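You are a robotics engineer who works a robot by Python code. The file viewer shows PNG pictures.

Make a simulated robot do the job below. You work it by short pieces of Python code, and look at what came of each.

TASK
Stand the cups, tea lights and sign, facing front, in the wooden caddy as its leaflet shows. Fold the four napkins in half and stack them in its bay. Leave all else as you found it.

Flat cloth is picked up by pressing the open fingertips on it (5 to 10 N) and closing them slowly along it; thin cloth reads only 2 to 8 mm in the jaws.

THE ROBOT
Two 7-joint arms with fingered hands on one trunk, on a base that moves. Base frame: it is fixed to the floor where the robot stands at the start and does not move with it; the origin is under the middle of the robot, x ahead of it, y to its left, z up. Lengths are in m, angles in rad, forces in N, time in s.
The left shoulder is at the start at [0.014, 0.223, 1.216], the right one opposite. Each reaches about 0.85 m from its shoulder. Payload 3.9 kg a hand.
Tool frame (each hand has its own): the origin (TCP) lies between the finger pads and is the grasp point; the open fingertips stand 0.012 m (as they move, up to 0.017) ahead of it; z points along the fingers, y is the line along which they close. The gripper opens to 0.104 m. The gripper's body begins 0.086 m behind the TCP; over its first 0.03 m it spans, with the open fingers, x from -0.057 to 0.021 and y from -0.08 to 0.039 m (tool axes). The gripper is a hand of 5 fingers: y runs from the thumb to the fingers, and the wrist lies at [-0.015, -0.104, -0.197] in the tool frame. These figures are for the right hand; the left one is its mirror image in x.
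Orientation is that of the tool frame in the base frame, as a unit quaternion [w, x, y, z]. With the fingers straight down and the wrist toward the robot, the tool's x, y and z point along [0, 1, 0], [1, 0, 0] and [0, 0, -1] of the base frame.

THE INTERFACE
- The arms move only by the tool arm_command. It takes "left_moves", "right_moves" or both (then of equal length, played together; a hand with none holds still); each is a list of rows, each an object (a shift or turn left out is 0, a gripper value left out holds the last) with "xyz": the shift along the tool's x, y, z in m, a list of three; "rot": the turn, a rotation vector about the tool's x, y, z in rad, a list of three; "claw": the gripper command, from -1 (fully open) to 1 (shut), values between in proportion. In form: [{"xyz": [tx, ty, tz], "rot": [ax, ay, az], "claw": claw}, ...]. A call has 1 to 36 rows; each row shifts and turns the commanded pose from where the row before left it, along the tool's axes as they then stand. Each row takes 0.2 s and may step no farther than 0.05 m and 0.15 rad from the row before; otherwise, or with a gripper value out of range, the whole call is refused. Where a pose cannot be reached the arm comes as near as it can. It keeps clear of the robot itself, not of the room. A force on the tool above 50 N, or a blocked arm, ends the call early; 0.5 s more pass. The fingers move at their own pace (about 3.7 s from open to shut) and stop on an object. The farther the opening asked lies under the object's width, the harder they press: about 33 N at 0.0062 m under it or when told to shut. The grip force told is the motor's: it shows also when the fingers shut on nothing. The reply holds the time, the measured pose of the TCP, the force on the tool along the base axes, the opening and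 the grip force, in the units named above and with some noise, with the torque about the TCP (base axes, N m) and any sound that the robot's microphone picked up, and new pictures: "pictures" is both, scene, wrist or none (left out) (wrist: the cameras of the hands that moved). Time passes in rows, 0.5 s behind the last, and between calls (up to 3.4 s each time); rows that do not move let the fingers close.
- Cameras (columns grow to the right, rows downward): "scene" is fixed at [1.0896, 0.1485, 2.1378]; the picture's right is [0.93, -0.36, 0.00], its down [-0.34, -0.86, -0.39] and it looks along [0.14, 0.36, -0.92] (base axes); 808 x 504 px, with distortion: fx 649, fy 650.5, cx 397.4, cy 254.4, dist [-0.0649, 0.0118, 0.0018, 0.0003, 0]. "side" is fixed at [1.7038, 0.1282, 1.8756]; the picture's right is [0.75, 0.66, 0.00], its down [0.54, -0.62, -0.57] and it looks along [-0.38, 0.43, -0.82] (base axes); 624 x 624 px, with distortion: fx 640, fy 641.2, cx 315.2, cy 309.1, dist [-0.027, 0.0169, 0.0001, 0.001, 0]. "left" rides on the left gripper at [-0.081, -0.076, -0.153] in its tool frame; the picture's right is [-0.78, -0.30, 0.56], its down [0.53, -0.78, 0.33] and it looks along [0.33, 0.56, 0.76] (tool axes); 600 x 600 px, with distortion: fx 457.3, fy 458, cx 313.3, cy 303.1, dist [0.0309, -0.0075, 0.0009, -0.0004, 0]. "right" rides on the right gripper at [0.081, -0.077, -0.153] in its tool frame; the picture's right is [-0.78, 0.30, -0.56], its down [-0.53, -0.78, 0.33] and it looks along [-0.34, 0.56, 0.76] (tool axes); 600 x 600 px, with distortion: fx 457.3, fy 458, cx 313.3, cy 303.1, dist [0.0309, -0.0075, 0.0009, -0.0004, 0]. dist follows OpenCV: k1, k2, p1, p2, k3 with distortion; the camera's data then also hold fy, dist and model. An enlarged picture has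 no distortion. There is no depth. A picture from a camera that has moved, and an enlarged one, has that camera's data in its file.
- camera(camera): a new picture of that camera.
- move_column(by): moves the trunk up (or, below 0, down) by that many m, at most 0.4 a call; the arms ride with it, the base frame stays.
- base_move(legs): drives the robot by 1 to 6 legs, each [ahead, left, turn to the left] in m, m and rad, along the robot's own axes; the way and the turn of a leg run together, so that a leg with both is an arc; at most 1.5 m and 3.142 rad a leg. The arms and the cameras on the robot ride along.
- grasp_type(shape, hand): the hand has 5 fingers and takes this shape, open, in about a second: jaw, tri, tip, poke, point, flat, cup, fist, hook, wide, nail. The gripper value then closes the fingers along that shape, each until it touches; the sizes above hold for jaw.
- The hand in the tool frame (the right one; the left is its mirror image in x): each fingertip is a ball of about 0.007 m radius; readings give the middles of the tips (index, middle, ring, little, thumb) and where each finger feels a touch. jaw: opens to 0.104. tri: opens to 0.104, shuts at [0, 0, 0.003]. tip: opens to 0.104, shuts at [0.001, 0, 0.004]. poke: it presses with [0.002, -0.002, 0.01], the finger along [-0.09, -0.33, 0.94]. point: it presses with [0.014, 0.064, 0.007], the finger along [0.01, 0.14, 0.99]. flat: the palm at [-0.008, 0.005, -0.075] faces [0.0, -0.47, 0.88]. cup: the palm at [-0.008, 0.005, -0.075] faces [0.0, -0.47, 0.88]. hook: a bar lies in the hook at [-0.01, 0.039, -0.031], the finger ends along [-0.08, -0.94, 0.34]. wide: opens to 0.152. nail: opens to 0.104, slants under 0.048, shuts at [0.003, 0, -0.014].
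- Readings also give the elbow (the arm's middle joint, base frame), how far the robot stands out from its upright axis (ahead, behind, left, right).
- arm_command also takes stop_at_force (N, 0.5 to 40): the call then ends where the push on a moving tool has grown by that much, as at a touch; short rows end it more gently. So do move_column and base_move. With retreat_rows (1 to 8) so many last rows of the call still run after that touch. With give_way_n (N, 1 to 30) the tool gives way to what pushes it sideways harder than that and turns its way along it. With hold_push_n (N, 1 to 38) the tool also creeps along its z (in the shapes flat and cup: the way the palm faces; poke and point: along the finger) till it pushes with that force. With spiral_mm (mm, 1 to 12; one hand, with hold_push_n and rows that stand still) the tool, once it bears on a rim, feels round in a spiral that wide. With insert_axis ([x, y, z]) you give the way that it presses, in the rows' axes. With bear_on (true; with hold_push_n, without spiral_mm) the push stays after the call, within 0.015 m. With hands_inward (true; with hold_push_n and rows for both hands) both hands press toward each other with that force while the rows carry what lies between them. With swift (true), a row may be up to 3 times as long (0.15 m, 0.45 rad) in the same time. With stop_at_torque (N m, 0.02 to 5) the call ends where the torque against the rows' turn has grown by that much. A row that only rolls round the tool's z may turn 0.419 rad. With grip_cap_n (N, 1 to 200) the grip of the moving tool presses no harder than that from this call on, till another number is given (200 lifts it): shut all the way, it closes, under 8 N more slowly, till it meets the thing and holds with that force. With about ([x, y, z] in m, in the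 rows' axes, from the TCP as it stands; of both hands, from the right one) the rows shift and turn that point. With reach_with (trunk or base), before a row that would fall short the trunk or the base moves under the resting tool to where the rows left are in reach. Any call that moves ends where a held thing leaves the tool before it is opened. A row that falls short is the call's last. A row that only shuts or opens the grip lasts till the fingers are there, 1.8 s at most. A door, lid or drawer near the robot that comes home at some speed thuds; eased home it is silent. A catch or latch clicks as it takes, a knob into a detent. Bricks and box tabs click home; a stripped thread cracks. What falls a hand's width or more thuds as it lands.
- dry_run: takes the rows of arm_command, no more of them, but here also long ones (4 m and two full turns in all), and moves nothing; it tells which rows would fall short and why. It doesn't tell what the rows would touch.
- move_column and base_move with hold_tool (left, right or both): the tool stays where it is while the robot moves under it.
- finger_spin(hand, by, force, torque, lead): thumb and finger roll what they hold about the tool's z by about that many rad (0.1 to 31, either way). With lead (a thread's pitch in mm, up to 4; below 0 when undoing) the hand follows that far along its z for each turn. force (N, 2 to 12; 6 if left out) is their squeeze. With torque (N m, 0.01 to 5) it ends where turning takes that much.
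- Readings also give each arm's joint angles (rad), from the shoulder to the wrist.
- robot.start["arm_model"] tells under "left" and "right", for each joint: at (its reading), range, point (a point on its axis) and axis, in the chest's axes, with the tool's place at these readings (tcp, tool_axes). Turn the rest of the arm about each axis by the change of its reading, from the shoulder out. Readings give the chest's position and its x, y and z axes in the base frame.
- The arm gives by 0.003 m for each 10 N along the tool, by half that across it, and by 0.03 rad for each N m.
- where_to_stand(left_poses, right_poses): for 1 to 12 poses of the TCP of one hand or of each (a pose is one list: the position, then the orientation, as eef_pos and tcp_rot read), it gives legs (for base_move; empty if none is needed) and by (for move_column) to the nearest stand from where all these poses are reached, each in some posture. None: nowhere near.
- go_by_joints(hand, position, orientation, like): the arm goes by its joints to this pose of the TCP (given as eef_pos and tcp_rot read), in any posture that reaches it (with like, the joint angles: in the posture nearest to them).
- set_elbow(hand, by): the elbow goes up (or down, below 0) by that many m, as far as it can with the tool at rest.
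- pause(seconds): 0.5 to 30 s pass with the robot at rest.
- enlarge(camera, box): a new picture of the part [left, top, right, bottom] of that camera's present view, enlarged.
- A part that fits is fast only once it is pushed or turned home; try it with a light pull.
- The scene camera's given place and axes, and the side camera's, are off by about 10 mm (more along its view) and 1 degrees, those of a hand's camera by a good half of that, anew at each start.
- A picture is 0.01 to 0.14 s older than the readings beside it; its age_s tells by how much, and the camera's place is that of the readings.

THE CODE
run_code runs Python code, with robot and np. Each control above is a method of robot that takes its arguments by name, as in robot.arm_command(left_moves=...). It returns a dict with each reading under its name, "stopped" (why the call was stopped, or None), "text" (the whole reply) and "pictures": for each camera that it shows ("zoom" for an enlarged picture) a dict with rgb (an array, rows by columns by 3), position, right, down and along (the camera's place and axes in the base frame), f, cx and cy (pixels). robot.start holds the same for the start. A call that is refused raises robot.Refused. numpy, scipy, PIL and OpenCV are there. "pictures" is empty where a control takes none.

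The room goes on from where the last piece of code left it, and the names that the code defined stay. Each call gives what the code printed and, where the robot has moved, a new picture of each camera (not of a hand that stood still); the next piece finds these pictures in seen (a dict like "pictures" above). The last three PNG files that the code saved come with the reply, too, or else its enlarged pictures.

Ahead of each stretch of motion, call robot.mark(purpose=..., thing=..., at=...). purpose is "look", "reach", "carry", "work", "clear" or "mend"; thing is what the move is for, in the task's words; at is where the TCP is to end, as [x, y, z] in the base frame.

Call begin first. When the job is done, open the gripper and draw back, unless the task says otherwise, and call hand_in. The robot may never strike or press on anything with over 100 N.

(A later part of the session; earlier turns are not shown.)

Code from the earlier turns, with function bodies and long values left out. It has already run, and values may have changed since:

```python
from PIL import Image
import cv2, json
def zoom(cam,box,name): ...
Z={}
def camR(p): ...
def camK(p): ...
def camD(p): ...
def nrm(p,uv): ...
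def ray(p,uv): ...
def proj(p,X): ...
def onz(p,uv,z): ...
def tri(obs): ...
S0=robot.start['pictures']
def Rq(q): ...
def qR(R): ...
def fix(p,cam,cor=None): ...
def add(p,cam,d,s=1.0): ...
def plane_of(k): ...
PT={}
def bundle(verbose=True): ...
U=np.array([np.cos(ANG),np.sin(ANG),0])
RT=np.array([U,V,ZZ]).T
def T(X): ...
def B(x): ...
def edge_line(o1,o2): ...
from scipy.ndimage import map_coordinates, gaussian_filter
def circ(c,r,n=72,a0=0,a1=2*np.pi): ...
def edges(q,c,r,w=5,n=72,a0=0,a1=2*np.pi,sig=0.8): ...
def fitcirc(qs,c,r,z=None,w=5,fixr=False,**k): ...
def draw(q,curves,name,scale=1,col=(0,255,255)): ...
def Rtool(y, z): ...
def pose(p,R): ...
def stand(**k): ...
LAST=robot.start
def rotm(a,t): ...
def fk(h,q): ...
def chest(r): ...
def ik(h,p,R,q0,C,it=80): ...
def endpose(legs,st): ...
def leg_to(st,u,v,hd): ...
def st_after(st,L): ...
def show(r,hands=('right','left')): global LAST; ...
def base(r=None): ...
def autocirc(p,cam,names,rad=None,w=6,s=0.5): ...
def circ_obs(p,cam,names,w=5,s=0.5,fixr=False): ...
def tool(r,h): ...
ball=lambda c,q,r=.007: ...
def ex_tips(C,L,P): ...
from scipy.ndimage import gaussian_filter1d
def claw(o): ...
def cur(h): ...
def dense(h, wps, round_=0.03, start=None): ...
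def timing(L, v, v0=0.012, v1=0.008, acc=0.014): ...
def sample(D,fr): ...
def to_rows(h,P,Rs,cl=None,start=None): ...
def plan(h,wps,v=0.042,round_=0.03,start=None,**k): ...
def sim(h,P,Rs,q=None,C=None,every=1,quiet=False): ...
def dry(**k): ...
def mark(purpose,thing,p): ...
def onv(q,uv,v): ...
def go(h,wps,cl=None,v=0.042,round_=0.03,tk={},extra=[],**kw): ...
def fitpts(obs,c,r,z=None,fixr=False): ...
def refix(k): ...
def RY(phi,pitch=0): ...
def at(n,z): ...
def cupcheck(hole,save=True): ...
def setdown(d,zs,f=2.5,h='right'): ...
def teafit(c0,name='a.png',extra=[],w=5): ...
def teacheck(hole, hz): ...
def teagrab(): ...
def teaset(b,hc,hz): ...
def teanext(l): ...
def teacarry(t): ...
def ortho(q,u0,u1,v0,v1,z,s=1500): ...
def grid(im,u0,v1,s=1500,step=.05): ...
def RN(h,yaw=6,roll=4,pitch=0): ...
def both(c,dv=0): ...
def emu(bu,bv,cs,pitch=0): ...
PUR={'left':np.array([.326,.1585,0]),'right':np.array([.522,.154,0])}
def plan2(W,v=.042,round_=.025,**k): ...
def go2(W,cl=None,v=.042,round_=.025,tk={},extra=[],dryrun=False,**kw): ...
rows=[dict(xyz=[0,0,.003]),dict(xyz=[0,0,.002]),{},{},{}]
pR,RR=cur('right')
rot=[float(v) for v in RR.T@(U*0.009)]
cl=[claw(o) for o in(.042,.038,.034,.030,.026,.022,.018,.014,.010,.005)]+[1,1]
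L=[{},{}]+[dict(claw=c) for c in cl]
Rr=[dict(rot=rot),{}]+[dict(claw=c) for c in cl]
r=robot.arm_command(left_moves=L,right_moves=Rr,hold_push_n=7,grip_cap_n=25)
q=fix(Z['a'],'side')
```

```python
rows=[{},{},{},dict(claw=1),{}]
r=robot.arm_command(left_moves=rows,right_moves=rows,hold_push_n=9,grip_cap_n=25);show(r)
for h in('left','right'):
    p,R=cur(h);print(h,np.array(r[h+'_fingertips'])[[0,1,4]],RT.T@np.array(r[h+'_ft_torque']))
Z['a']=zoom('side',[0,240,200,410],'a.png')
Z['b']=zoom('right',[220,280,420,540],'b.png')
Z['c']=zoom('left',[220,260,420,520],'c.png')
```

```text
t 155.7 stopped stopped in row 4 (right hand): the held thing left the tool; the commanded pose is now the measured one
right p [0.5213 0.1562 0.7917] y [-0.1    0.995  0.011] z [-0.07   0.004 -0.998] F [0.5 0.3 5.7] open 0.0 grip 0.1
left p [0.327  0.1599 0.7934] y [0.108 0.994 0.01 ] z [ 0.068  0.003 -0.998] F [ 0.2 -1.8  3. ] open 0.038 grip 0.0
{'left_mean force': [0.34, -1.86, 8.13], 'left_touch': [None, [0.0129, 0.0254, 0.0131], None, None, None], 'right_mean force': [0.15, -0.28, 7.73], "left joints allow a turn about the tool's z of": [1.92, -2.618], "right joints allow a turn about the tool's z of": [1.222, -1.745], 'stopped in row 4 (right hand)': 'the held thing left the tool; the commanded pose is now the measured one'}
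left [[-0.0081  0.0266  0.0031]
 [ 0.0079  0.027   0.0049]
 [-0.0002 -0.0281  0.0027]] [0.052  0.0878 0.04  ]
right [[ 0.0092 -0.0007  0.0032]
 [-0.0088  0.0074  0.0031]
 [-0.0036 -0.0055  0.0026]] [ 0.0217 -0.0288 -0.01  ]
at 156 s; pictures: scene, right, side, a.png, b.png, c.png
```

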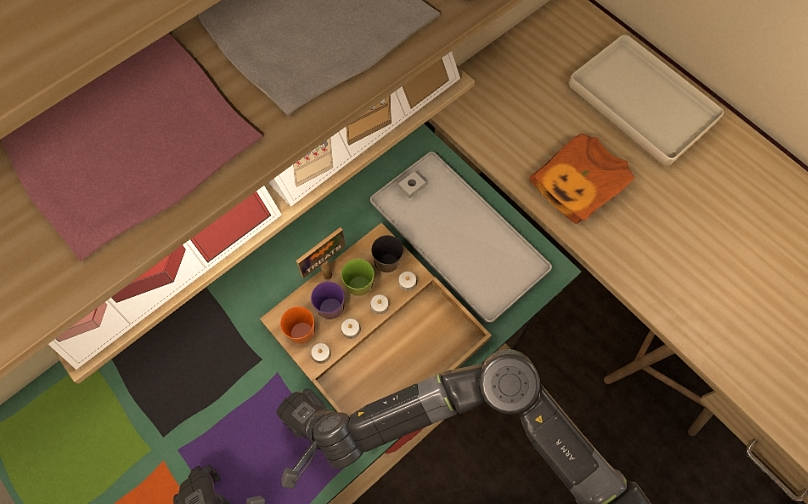

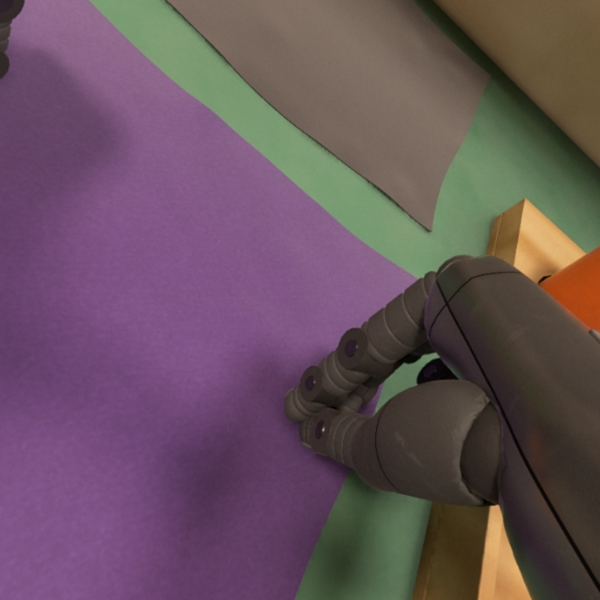

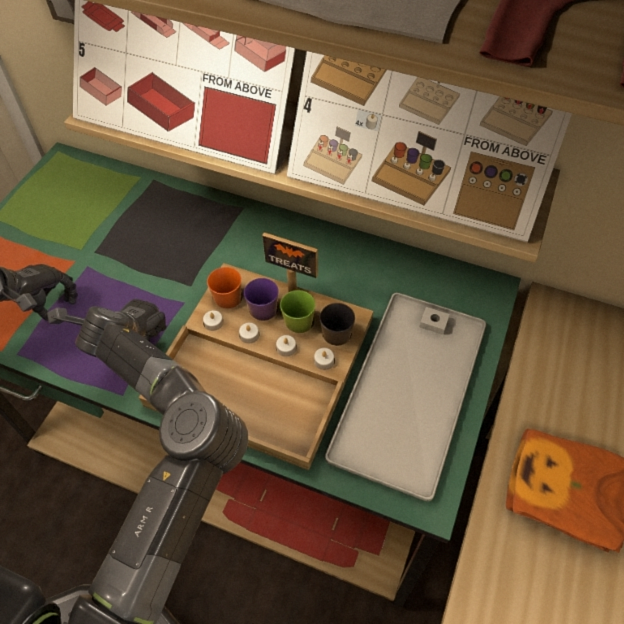

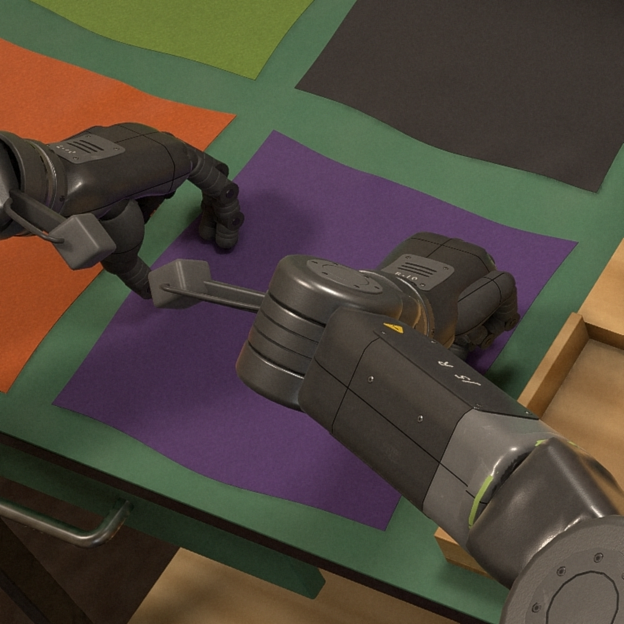

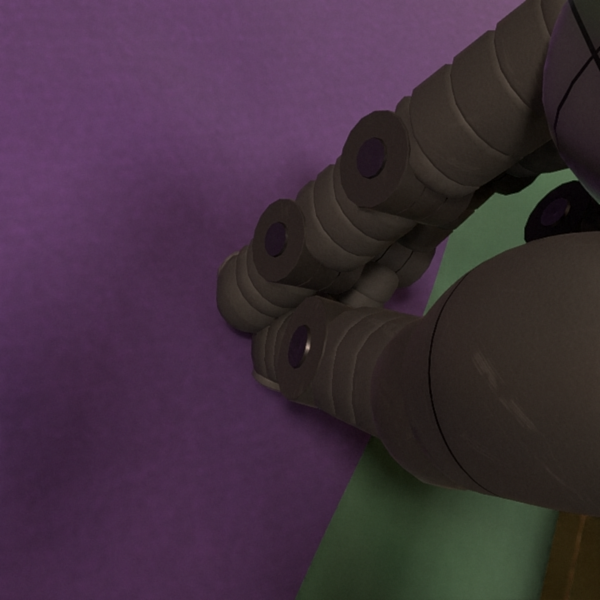

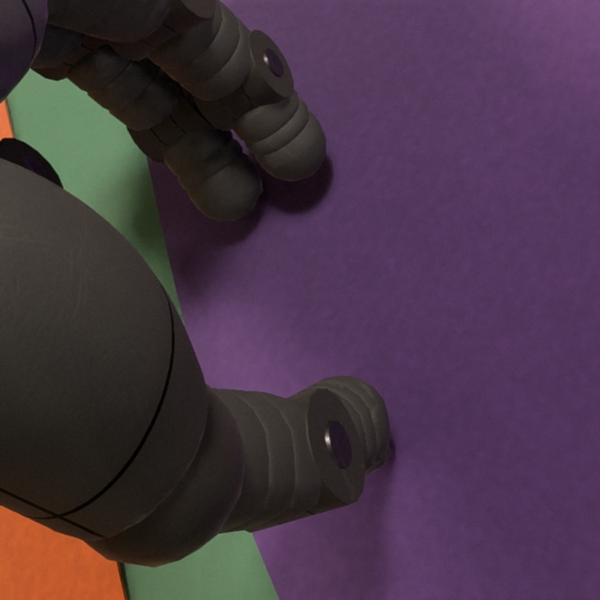

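```python
q=fix(Z['a'],'side')
for n,uv in dict(purpleBL=(274,130),purpleBR=(578,243),purpleFL=(53,403),purpleFR=(387,528)).items(): print(n,((T(onz(q,uv,.781))-T(PT[n]))*1000).round(1))
print(LAST['text'])
im=np.hstack([grid(ortho(q,.27,.58,0,.31,.781,1500),.27,.31),grid(ortho(fix(seen['right'],'right'),.27,.58,0,.31,.781,1500),.27,.31)])
Image.fromarray(im).save('a.png')
# outline of an untouched napkin, finely, to see the mesh
zz=fix(robot.enlarge(camera='side',box=[85,170,255,295])['pictures']['zoom'],'side')
o=ortho(zz,.27,.58,.29,.59,.781,3000);Image.fromarray(cv2.resize(np.clip(o.astype(float)*1.8,0,255).astype('u1'),None,fx=1,fy=1)).save('b.png')
```

```text
purpleBL [ 2.  -5.8  1. ]
purpleBR [ 2.1 -9.5  0.7]
purpleFL [2.4 0.5 0.2]
purpleFR [2.4 6.  1.2]
t: 155.7
left_eef_pos: [0.8004, 0.3479, 0.7934]
left_tcp_rot: [0.033, -0.114, 0.993, 0.009]
left_force: [0.8, -1.6, 3.0]
left_mean force: [0.34, -1.86, 8.13]
left_ft_torque: [0.02, 0.1, 0.04]
left_opening: 0.038
left_gripper_force: 0.0
left_shape: tri
left_fingertips: [[-0.0081, 0.0266, 0.0031], [0.0079, 0.027, 0.0049], [0.0255, -0.007, -0.0564], [0.037, -0.008, -0.0627], [-0.0002, -0.0281, 0.0027]]
left_touch: [-, [0.0129, 0.0254, 0.0131], -, -, -]
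left_joint angles: [2.028, 0.956, -1.883, 1.663, 1.293, -0.859, 0.764]
left_elbow: [0.716, -0.052, 1.033]
right_eef_pos: [0.985, 0.4086, 0.7917]
right_tcp_rot: [-0.035, -0.217, 0.975, -0.002]
right_force: [0.4, 0.5, 5.7]
right_mean force: [0.15, -0.28, 7.73]
right_ft_torque: [0.03, -0.02, -0.01]
right_opening: 0.0
right_gripper_force: 0.1
right_shape: tri
right_fingertips: [[0.0092, -0.0007, 0.0032], [-0.0088, 0.0074, 0.0031], [-0.0244, -0.0072, -0.0558], [-0.0373, -0.0084, -0.0624], [-0.0036, -0.0055, 0.0026]]
right_joint angles: [2.037, 0.094, -1.911, 1.382, 1.196, -1.028, 1.403]
right_elbow: [1.352, 0.297, 1.061]
left joints allow a turn about the tool's z of: [1.92, -2.618]
right joints allow a turn about the tool's z of: [1.222, -1.745]
trunk travel left (down, up): [-0.128, 0.263]
robot x, y, heading: [1.2589, -0.1542, 1.904]
stands out: [0.69, 0.44, 0.56, 0.3]
chest position: [1.2465, -0.1189, 1.0051]
chest axes: [[-0.3198, 0.9152, -0.2453], [-0.9439, -0.3302, -0.0014], [-0.0823, 0.2311, 0.9694]]
stopped in row 4 (right hand): the held thing left the tool; the commanded pose is now the measured one
at 156 s; pictures: a.png, b.png
```

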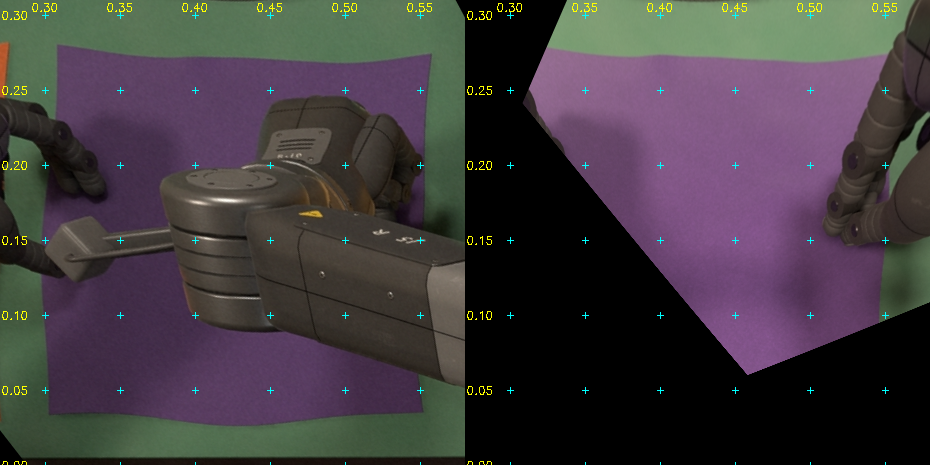

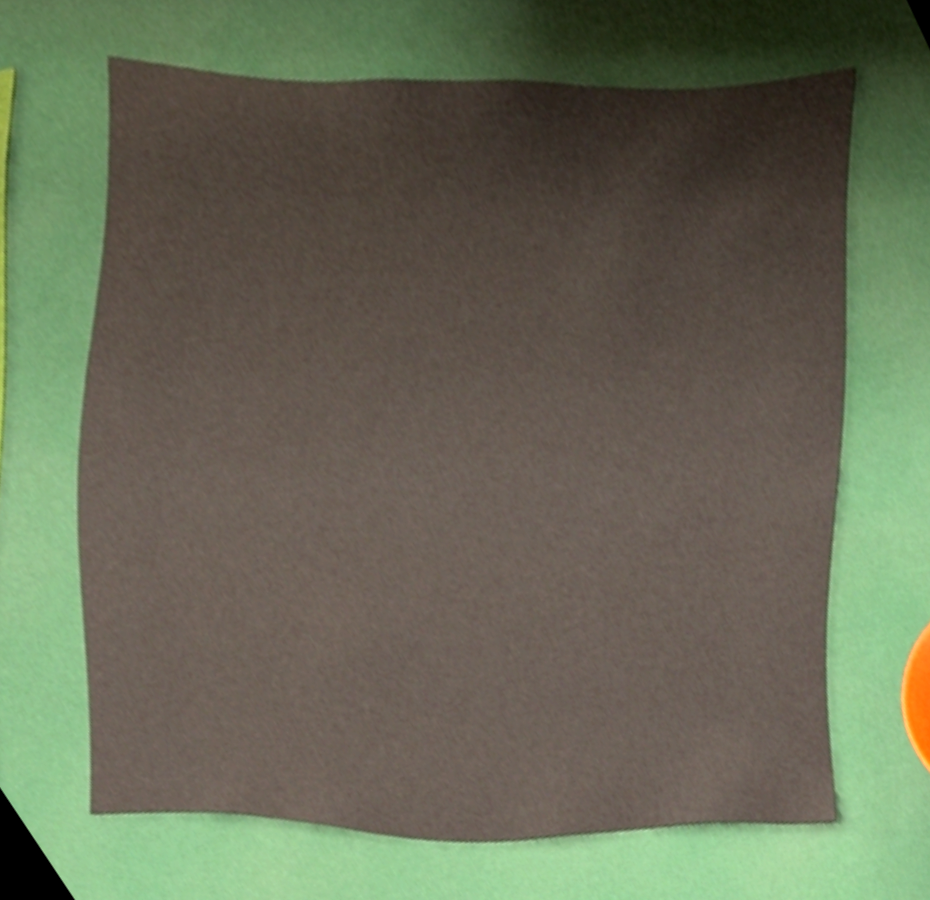

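```python
mark('mend','purple napkin',[.528,.152,.792])
def NR(h,pitch=1.0): return RN(h,5,2,pitch)
G={'left':np.array([.324,.156,0]),'right':np.array([.528,.152,0])}
W={h:[(G[h]+[0,0,.806],NR(h))] for h in G}
go2(W,dryrun=True)
r=go2(W,v=.008,tk=dict(v0=.006,v1=.006))
for h in G: r=robot.grasp_type(shape='jaw',hand=h)
show(r)
rows=[dict(xyz=[0,0,.005],claw=-1),dict(xyz=[0,0,.004]),dict(xyz=[0,0,.002]),{},{},{}]
r=robot.arm_command(left_moves=rows,right_moves=rows,hold_push_n=7,bear_on=True,grip_cap_n=200);show(r)
def tipinfo():
    for h in('left','right'):
        p,R=cur(h);print(h,[(p+RT.T@R@np.array(t)).round(4).tolist() for t in np.array(LAST[h+'_fingertips'])[[0,1,2,4]]],'torque',(RT.T@np.array(LAST[h+'_ft_torque'])).round(2))
tipinfo()
```

```text
2 ['every row is in reach']
t 157.3 stopped None
right p [0.528  0.1519 0.8029] y [-0.088  0.996  0.019] z [-0.04   0.015 -0.999] F [ 0.  -0.2 -0.2] open 0.0 grip 5.1
left p [0.3243 0.1564 0.8046] y [0.084 0.996 0.014] z [ 0.035  0.011 -0.999] F [ 0.4 -0.3  0.9] open 0.0384 grip 0.1
{"left joints allow a turn about the tool's z of": [2.094, -2.618], "right joints allow a turn about the tool's z of": [1.222, -1.92]}
t 159.6 stopped None
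right p [0.5278 0.1519 0.803 ] y [-0.088  0.996  0.017] z [-0.041  0.013 -0.999] F [ 0.   0.  -0.2] open 0.0954 grip 0.2
left p [0.3243 0.1564 0.8043] y [0.086 0.996 0.014] z [ 0.035  0.011 -0.999] F [0.2 0.  0.5] open 0.1022 grip 0.0
t 161.6 stopped None
right p [0.5274 0.1521 0.7906] y [-0.088  0.996  0.03 ] z [-0.039  0.027 -0.999] F [ 1.9 -0.9  8.5] open 0.0988 grip 0.1
left p [0.3243 0.157  0.791 ] y [0.084 0.996 0.028] z [ 0.036  0.025 -0.999] F [-1.  -2.1  7.9] open 0.0965 grip 0.0
{'left_mean force': [-0.7, -1.27, 8.84], 'left_still pressing with': 7, 'right_mean force': [1.6, -0.47, 9.29], 'right_still pressing with': 7, "left joints allow a turn about the tool's z of": [2.094, -2.618], "right joints allow a turn about the tool's z of": [1.222, -1.92]}
left [[0.3358, 0.2133, 0.7899], [0.3186, 0.2166, 0.7877], [0.3039, 0.218, 0.7918], [0.3192, 0.0974, 0.7875]] torque [0.3  0.08 0.06]
right [[0.5162, 0.2099, 0.7893], [0.5331, 0.2123, 0.7878], [0.5503, 0.2136, 0.7912], [0.5331, 0.0917, 0.7875]] torque [ 0.12 -0.05 -0.09]
at 162 s; pictures: scene, right, left, side
```

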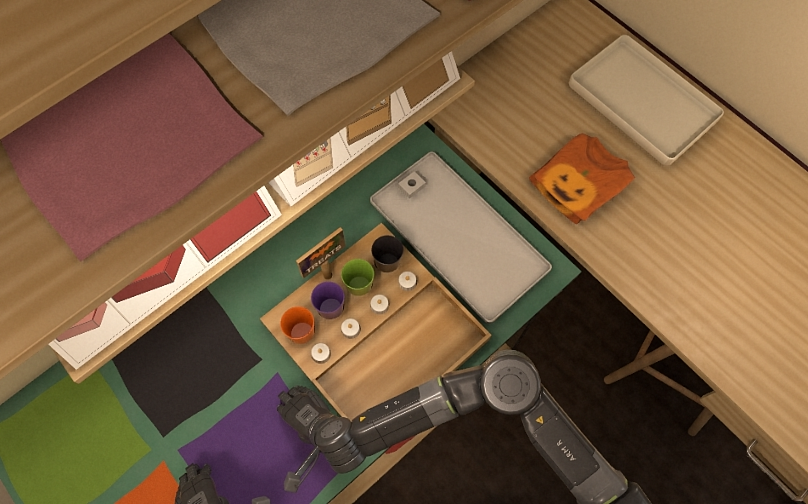

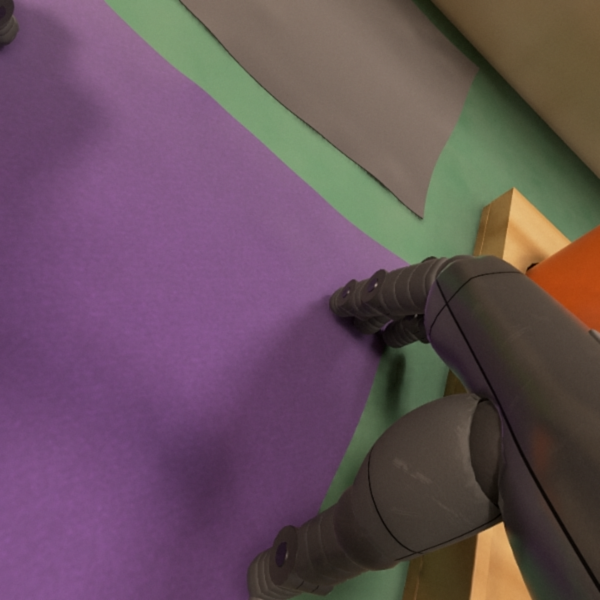

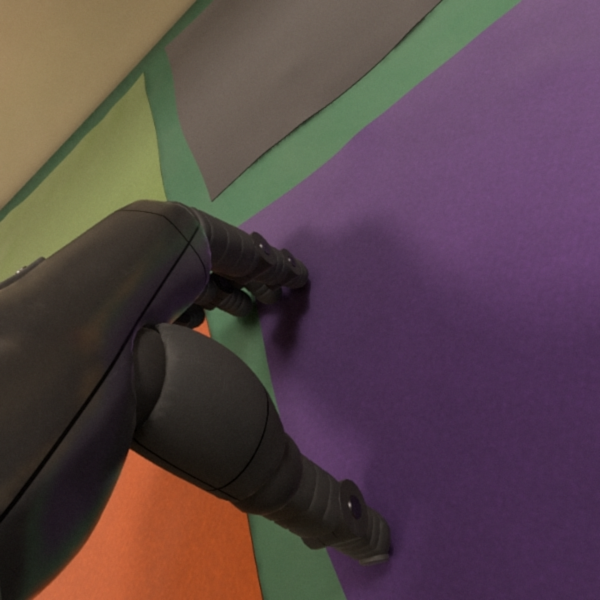

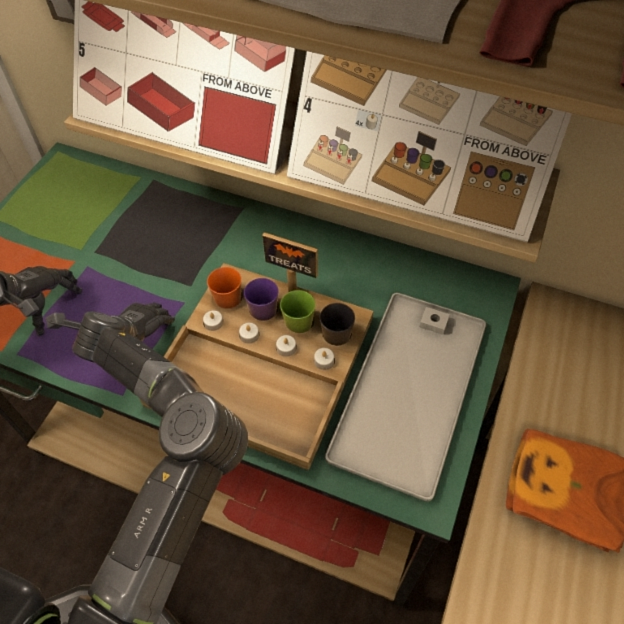

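```python
mark('work','purple napkin',[.528,.152,.792])
def rotu(h,a): return [float(v) for v in cur(h)[1].T@(U*a)]
cl=[claw(o) for o in np.arange(.099,.058,-.005)]
L=[dict(rot=rotu('left',.011)),{}]+[dict(claw=c) for c in cl];Rr=[dict(rot=rotu('right',.005)),{}]+[dict(claw=c) for c in cl]
r=robot.arm_command(left_moves=L,right_moves=Rr,hold_push_n=7);show(r);tipinfo()
Z['a']=zoom('side',[0,240,200,410],'a.png')
```

```text
t 163.8 stopped stopped in row 5 (right hand): the held thing left the tool; the commanded pose is now the measured one
right p [0.5262 0.1499 0.7934] y [-0.09   0.996  0.005] z [-0.04   0.001 -0.999] F [ 0.2 -0.5 -0.1] open 0.0897 grip 0.0
left p [0.3253 0.1573 0.7922] y [0.088 0.996 0.024] z [ 0.037  0.021 -0.999] F [-0.4 -2.5  4.1] open 0.0958 grip 3.0
{'left_mean force': [0.21, -1.64, 6.35], 'right_mean force': [2.66, -4.14, 9.63], "left joints allow a turn about the tool's z of": [2.094, -2.618], "right joints allow a turn about the tool's z of": [1.222, -1.92], 'stopped in row 5 (right hand)': 'the held thing left the tool; the commanded pose is now the measured one'}
left [[0.3346, 0.2072, 0.7885], [0.3186, 0.2101, 0.7886], [0.3022, 0.2089, 0.7928], [0.3204, 0.1027, 0.788]] torque [-0.15  0.04  0.  ]
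right [[0.515, 0.2002, 0.7893], [0.5323, 0.2025, 0.7894], [0.5494, 0.2046, 0.7924], [0.5322, 0.0848, 0.7936]] torque [0.06 0.06 0.  ]
at 164 s; pictures: scene, right, left, side, a.png
```

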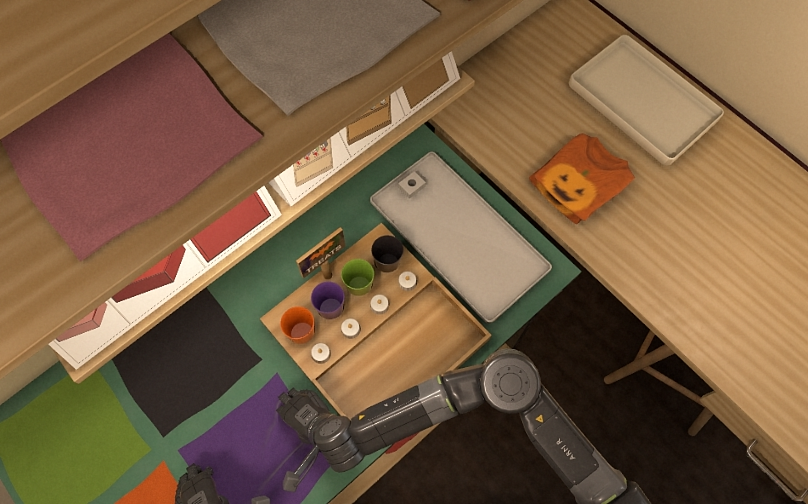

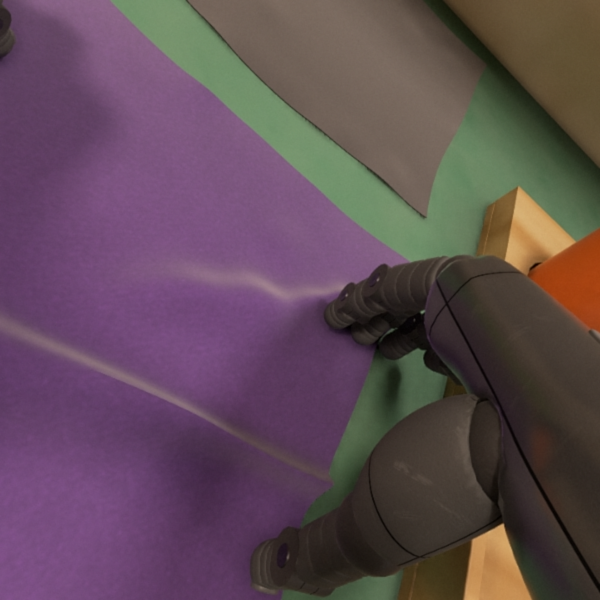

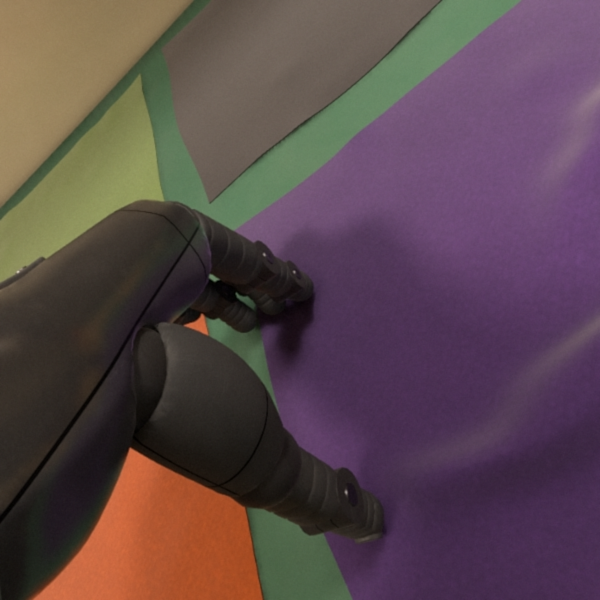

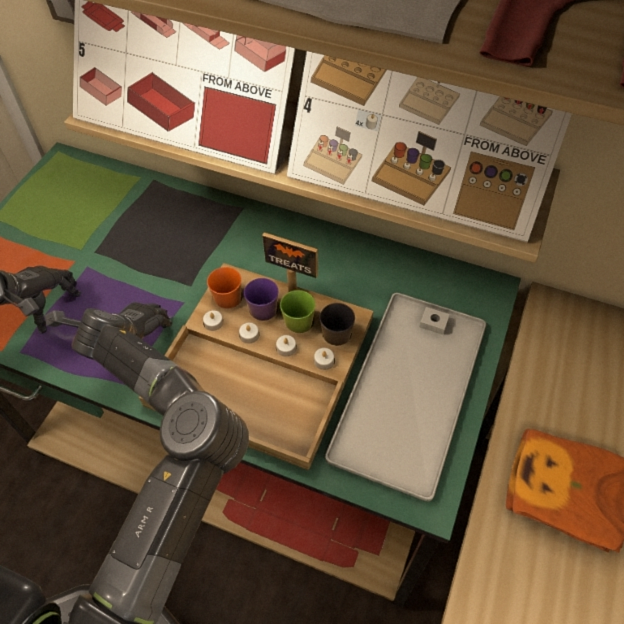

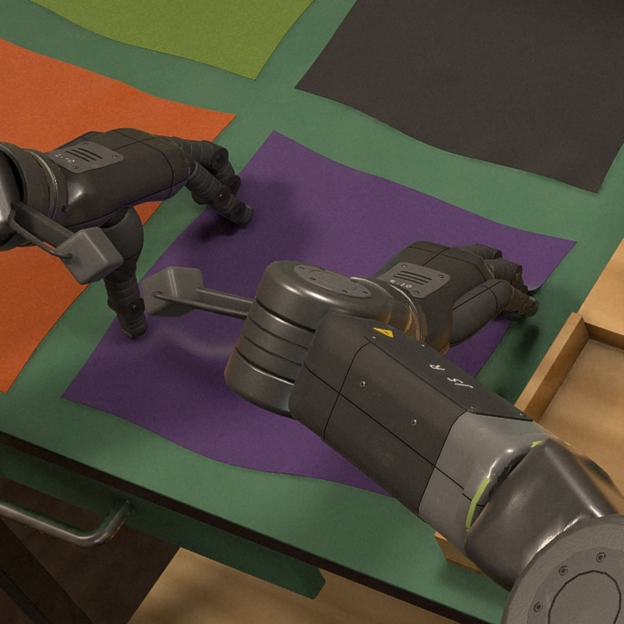

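```python
print(LAST['right_fingertips'],LAST['left_fingertips'])
Z['a']=zoom('scene',[160,350,380,504],'a.png')
Z['b']=zoom('right',[130,200,500,600],'b.png')
qs=fix(Z['a'],'scene');qd=fix(robot.enlarge(camera='side',box=[0,240,200,410])['pictures']['zoom'],'side')
im=np.vstack([np.hstack([grid(ortho(q,.27,.58,0,.31,.781,1500),.27,.31) for q in qq]) for qq in((qs,qd),(fix(seen['left'],'left'),fix(seen['right'],'right')))])
Image.fromarray(im).save('c.png')
```

```text
[[0.0065, 0.0511, 0.0046], [-0.0109, 0.0518, 0.0038], [-0.028, 0.0524, 0.0001], [-0.0417, 0.0491, -0.0146], [-0.0001, -0.0654, -0.0005]] [[-0.0047, 0.0504, 0.0051], [0.0114, 0.0519, 0.0044], [0.0275, 0.0494, -0.0004], [0.043, 0.0568, -0.0193], [0.0002, -0.0549, 0.0029]]
at 164 s; pictures: a.png, b.png, c.png
```

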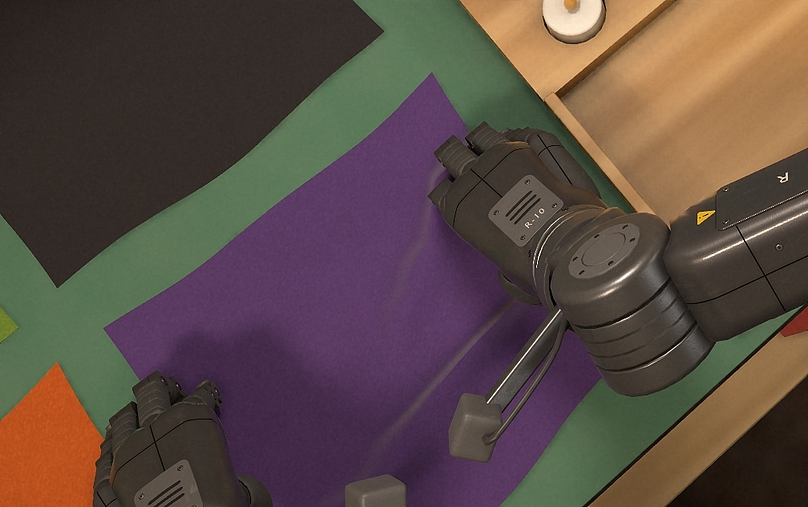

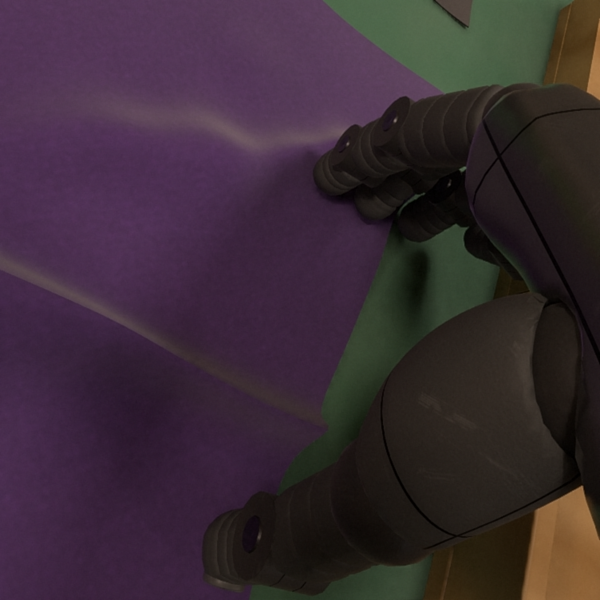

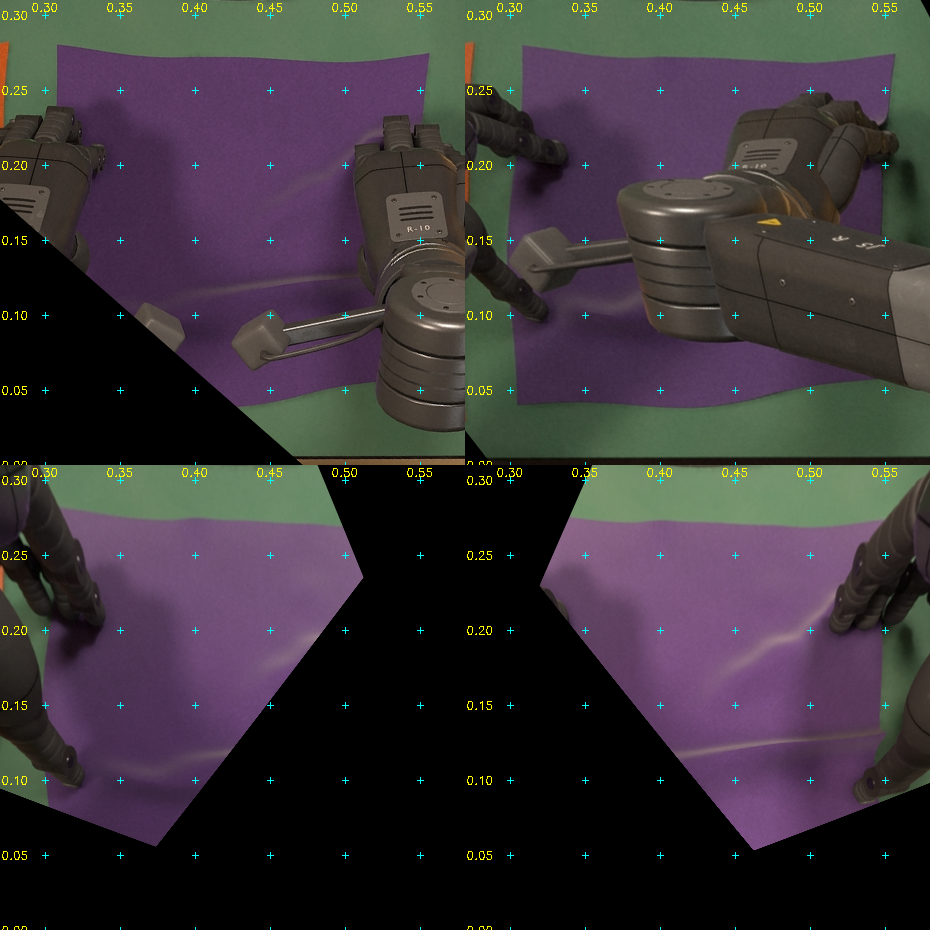

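```python
r=robot.pause(seconds=0.5);show(r);tipinfo();print(r['right_fingertips'])
qr=fix(robot.camera(camera='right')['pictures']['right'],'right');qs=fix(Z['a'],'scene')
# height of the wrinkle: compare its place in two views at several heights
for z in(.781,.786,.791,.796):
    print(z,[T(onz(qr,uv,z))[:2].round(4).tolist() for uv in((0,322),(180,400),(328,483))],[T(onz(qs,uv,z))[:2].round(4).tolist() for uv in((400,423),(450,363),(510,305))])
```

```text
t 164.5 stopped None
right p [0.527  0.1506 0.7933] y [-0.09   0.996  0.007] z [-0.04   0.003 -0.999] F [ 0.1 -0.1  0. ] open 0.0893 grip 0.1
left p [0.3262 0.1598 0.7954] y [0.09  0.995 0.032] z [ 0.037  0.029 -0.999] F [1.  4.3 7.3] open 0.0912 grip 0.0
{'left_mean force': [0.48, -1.57, 6.72], 'right_mean force': [0.06, -0.04, -0.17]}
left [[0.336, 0.2024, 0.7903], [0.3202, 0.2081, 0.7914], [0.3037, 0.2132, 0.7963], [0.3231, 0.1271, 0.7885]] torque [-0.19  0.07  0.03]
right [[0.5161, 0.202, 0.7903], [0.533, 0.2032, 0.7894], [0.5501, 0.2053, 0.7924], [0.5319, 0.0978, 0.7901]] torque [ 0.03  0.02 -0.02]
[[0.0061, 0.0522, 0.0036], [-0.0109, 0.0518, 0.0038], [-0.028, 0.0524, 0.0001], [-0.0418, 0.0498, -0.0158], [-0.0002, -0.053, 0.0028]]
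0.781 [[0.41, 0.1168], [0.4748, 0.1267], [0.5478, 0.1309]] [[0.4119, 0.1155], [0.4557, 0.1232], [0.5044, 0.1261]]
0.786 [[0.4111, 0.1154], [0.474, 0.125], [0.545, 0.1291]] [[0.4123, 0.1146], [0.456, 0.1223], [0.5045, 0.1252]]
0.791 [[0.4121, 0.1141], [0.4733, 0.1234], [0.5422, 0.1273]] [[0.4128, 0.1137], [0.4563, 0.1214], [0.5047, 0.1243]]
0.796 [[0.4132, 0.1127], [0.4725, 0.1217], [0.5393, 0.1256]] [[0.4133, 0.1128], [0.4566, 0.1205], [0.5048, 0.1234]]
at 165 s; pictures: scene, left, side
```

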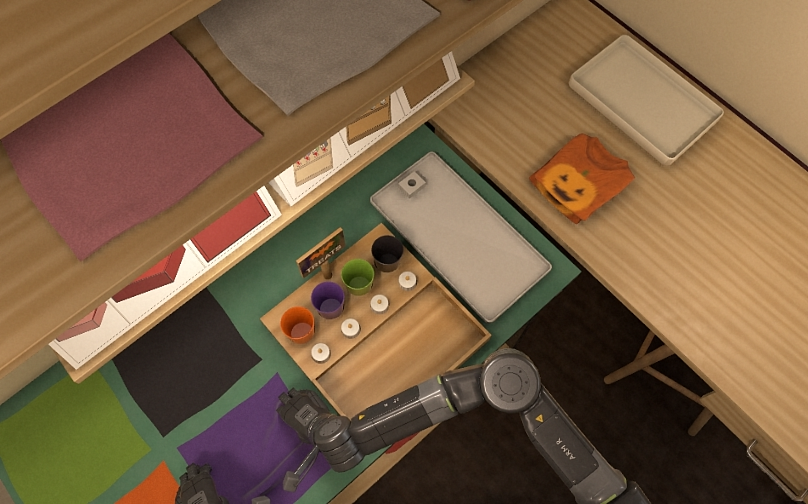

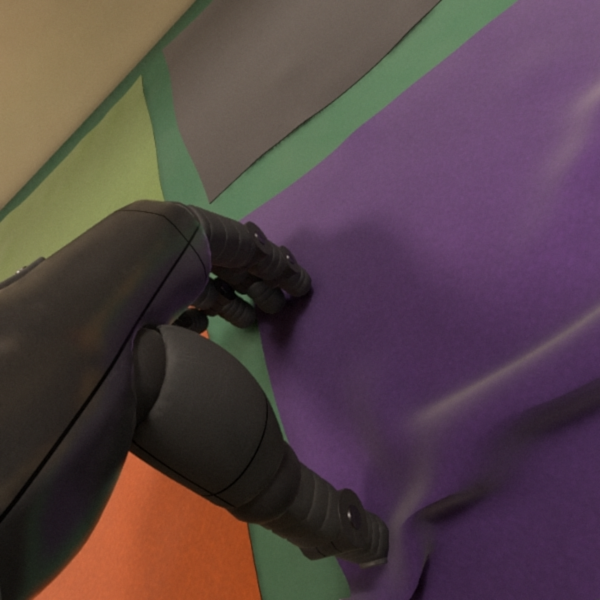

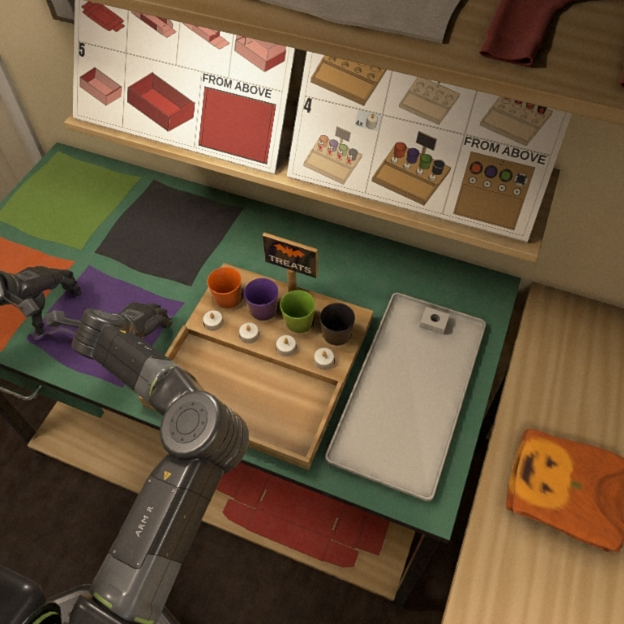

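```python
mark('mend','purple napkin',cur('left')[0]+[0,0,.006])
r=robot.arm_command(left_moves=[dict(xyz=[0,0,-.006]),{}]);show(r);tipinfo()
def views(u0=.27,u1=.58,v0=0,v1=.31,z=.781,name='c.png',s=1500):
    qs=[]
    for cam in('scene','side'):
        q=fix(S0[cam],cam);uv=proj(q,B([[u0,v0,z],[u1,v0,z],[u0,v1,z],[u1,v1,z]]));H,W=q['rgb'].shape[:2]
        box=[int(max(0,uv[:,0].min())),int(max(0,uv[:,1].min())),int(min(W,uv[:,0].max())),int(min(H,uv[:,1].max()))]
        qs.append(fix(robot.enlarge(camera=cam,box=box)['pictures']['zoom'],cam))
    for cam in('left','right'): qs.append(fix(robot.camera(camera=cam)['pictures'][cam],cam))
    im=np.vstack([np.hstack([grid(ortho(q,u0,u1,v0,v1,z,s),u0,v1,s) for q in qq]) for qq in(qs[:2],qs[2:])])
    Image.fromarray(im).save(name);return qs
qs=views()
Image.fromarray(qs[1]['rgb']).save('a.png')
```

```text
t 166.1 stopped None
right p [0.5264 0.1499 0.7936] y [-0.09   0.996  0.007] z [-0.04   0.003 -0.999] F [ 0.1 -0.1  0. ] open 0.0893 grip 0.1
left p [0.3249 0.157  0.7963] y [0.088 0.996 0.028] z [ 0.038  0.025 -0.999] F [ 0.1 -0.3  0.5] open 0.0859 grip 0.1
{"left joints allow a turn about the tool's z of": [2.094, -2.618]}
left [[0.3354, 0.2089, 0.7938], [0.3184, 0.2083, 0.7933], [0.3028, 0.2113, 0.7974], [0.3212, 0.1052, 0.7919]] torque [0.01 0.04 0.02]
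right [[0.5154, 0.2014, 0.7906], [0.5324, 0.2025, 0.7897], [0.5495, 0.2047, 0.7927], [0.5312, 0.0972, 0.7904]] torque [ 0.01  0.03 -0.03]
at 166 s; pictures: scene, left, side, c.png, a.png
```

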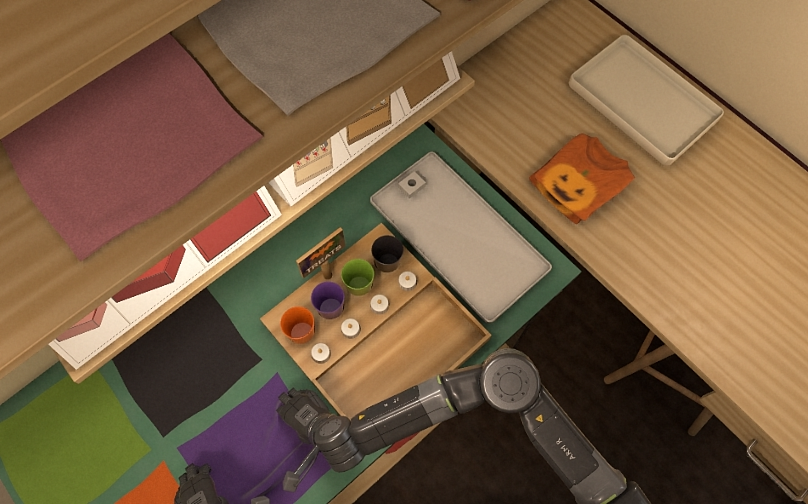

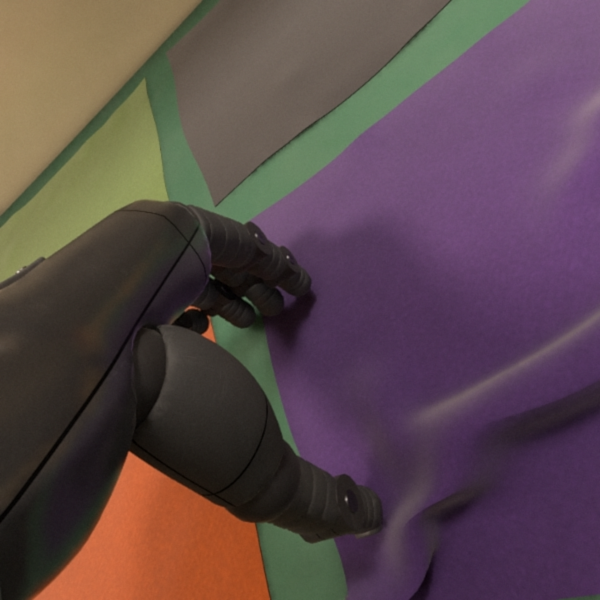

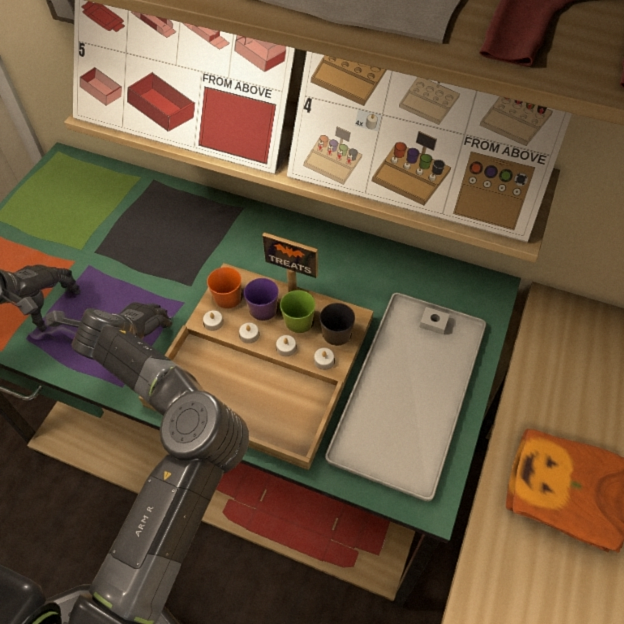

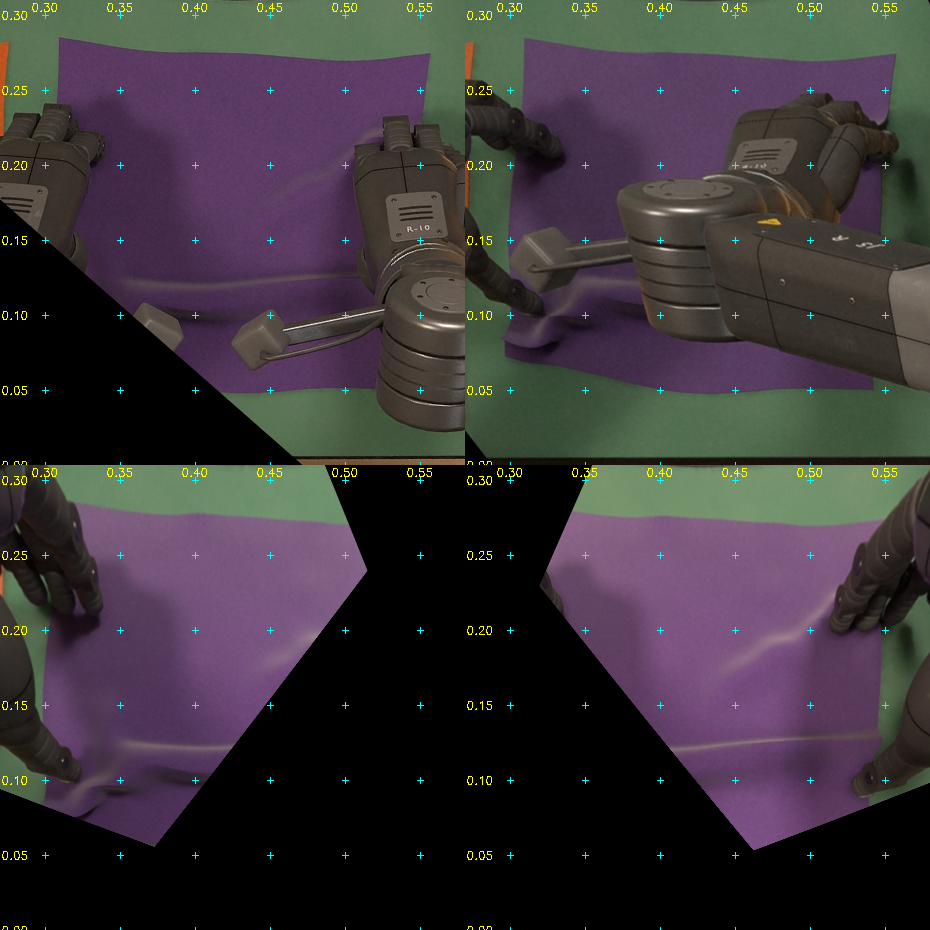

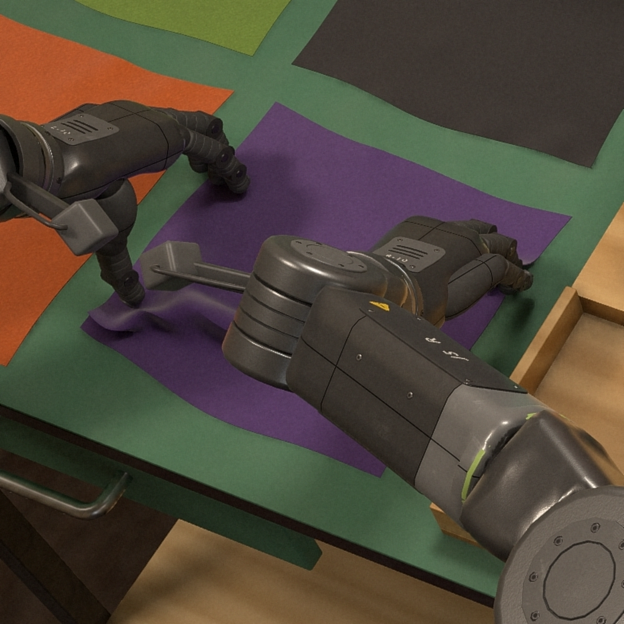

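```python
def zq(cam,box): return fix(robot.enlarge(camera=cam,box=box)['pictures']['zoom'],cam)
def edge_profile(q,u0,u1,v0,v1,s=5000):
    o=ortho(q,u0,u1,v0,v1,.781,s).astype(float);f=(o[...,1]-o[...,0])/(o.sum(2)+1)
    f=gaussian_filter(f,(1,4));g=abs(np.gradient(f,axis=0));i=g[3:-3].argmax(0)+3;c=np.arange(len(i))
    w=np.stack([g[np.clip(i+k,0,len(g)-1),c] for k in range(-4,5)]);ii=i+(w*np.arange(-4,5)[:,None]).sum(0)/w.sum(0)
    return u0+c/s,v1-ii/s
q1=zq('scene',[160,350,270,445]);x,y=edge_profile(q1,.303,.546,.300,.330)
q2=zq('side',[145,170,250,225]);x2,y2=edge_profile(q2,.31,.553,.552,.582)
im=np.full((800,1250,3),255,'u1')
for xx,yy,y0 in((x,y,200),(x2,y2,600)):
    for a_,b_ in zip(xx,yy): cv2.circle(im,(int((a_-xx[0])*5000),int(y0-(b_-np.mean(yy))*25000)),1,(0,0,0),-1)
    d=np.gradient(gaussian_filter1d(yy,10),xx)
    for a_,b_ in zip(xx,d): cv2.circle(im,(int((a_-xx[0])*5000),int(y0-b_*900)),1,(255,0,0),-1)
Image.fromarray(im).save('a.png')
zoom('left',[300,330,600,600],'b.png');zoom('side',[20,300,110,375],'c.png');
```

```text
at 166 s; pictures: a.png, b.png, c.png
```

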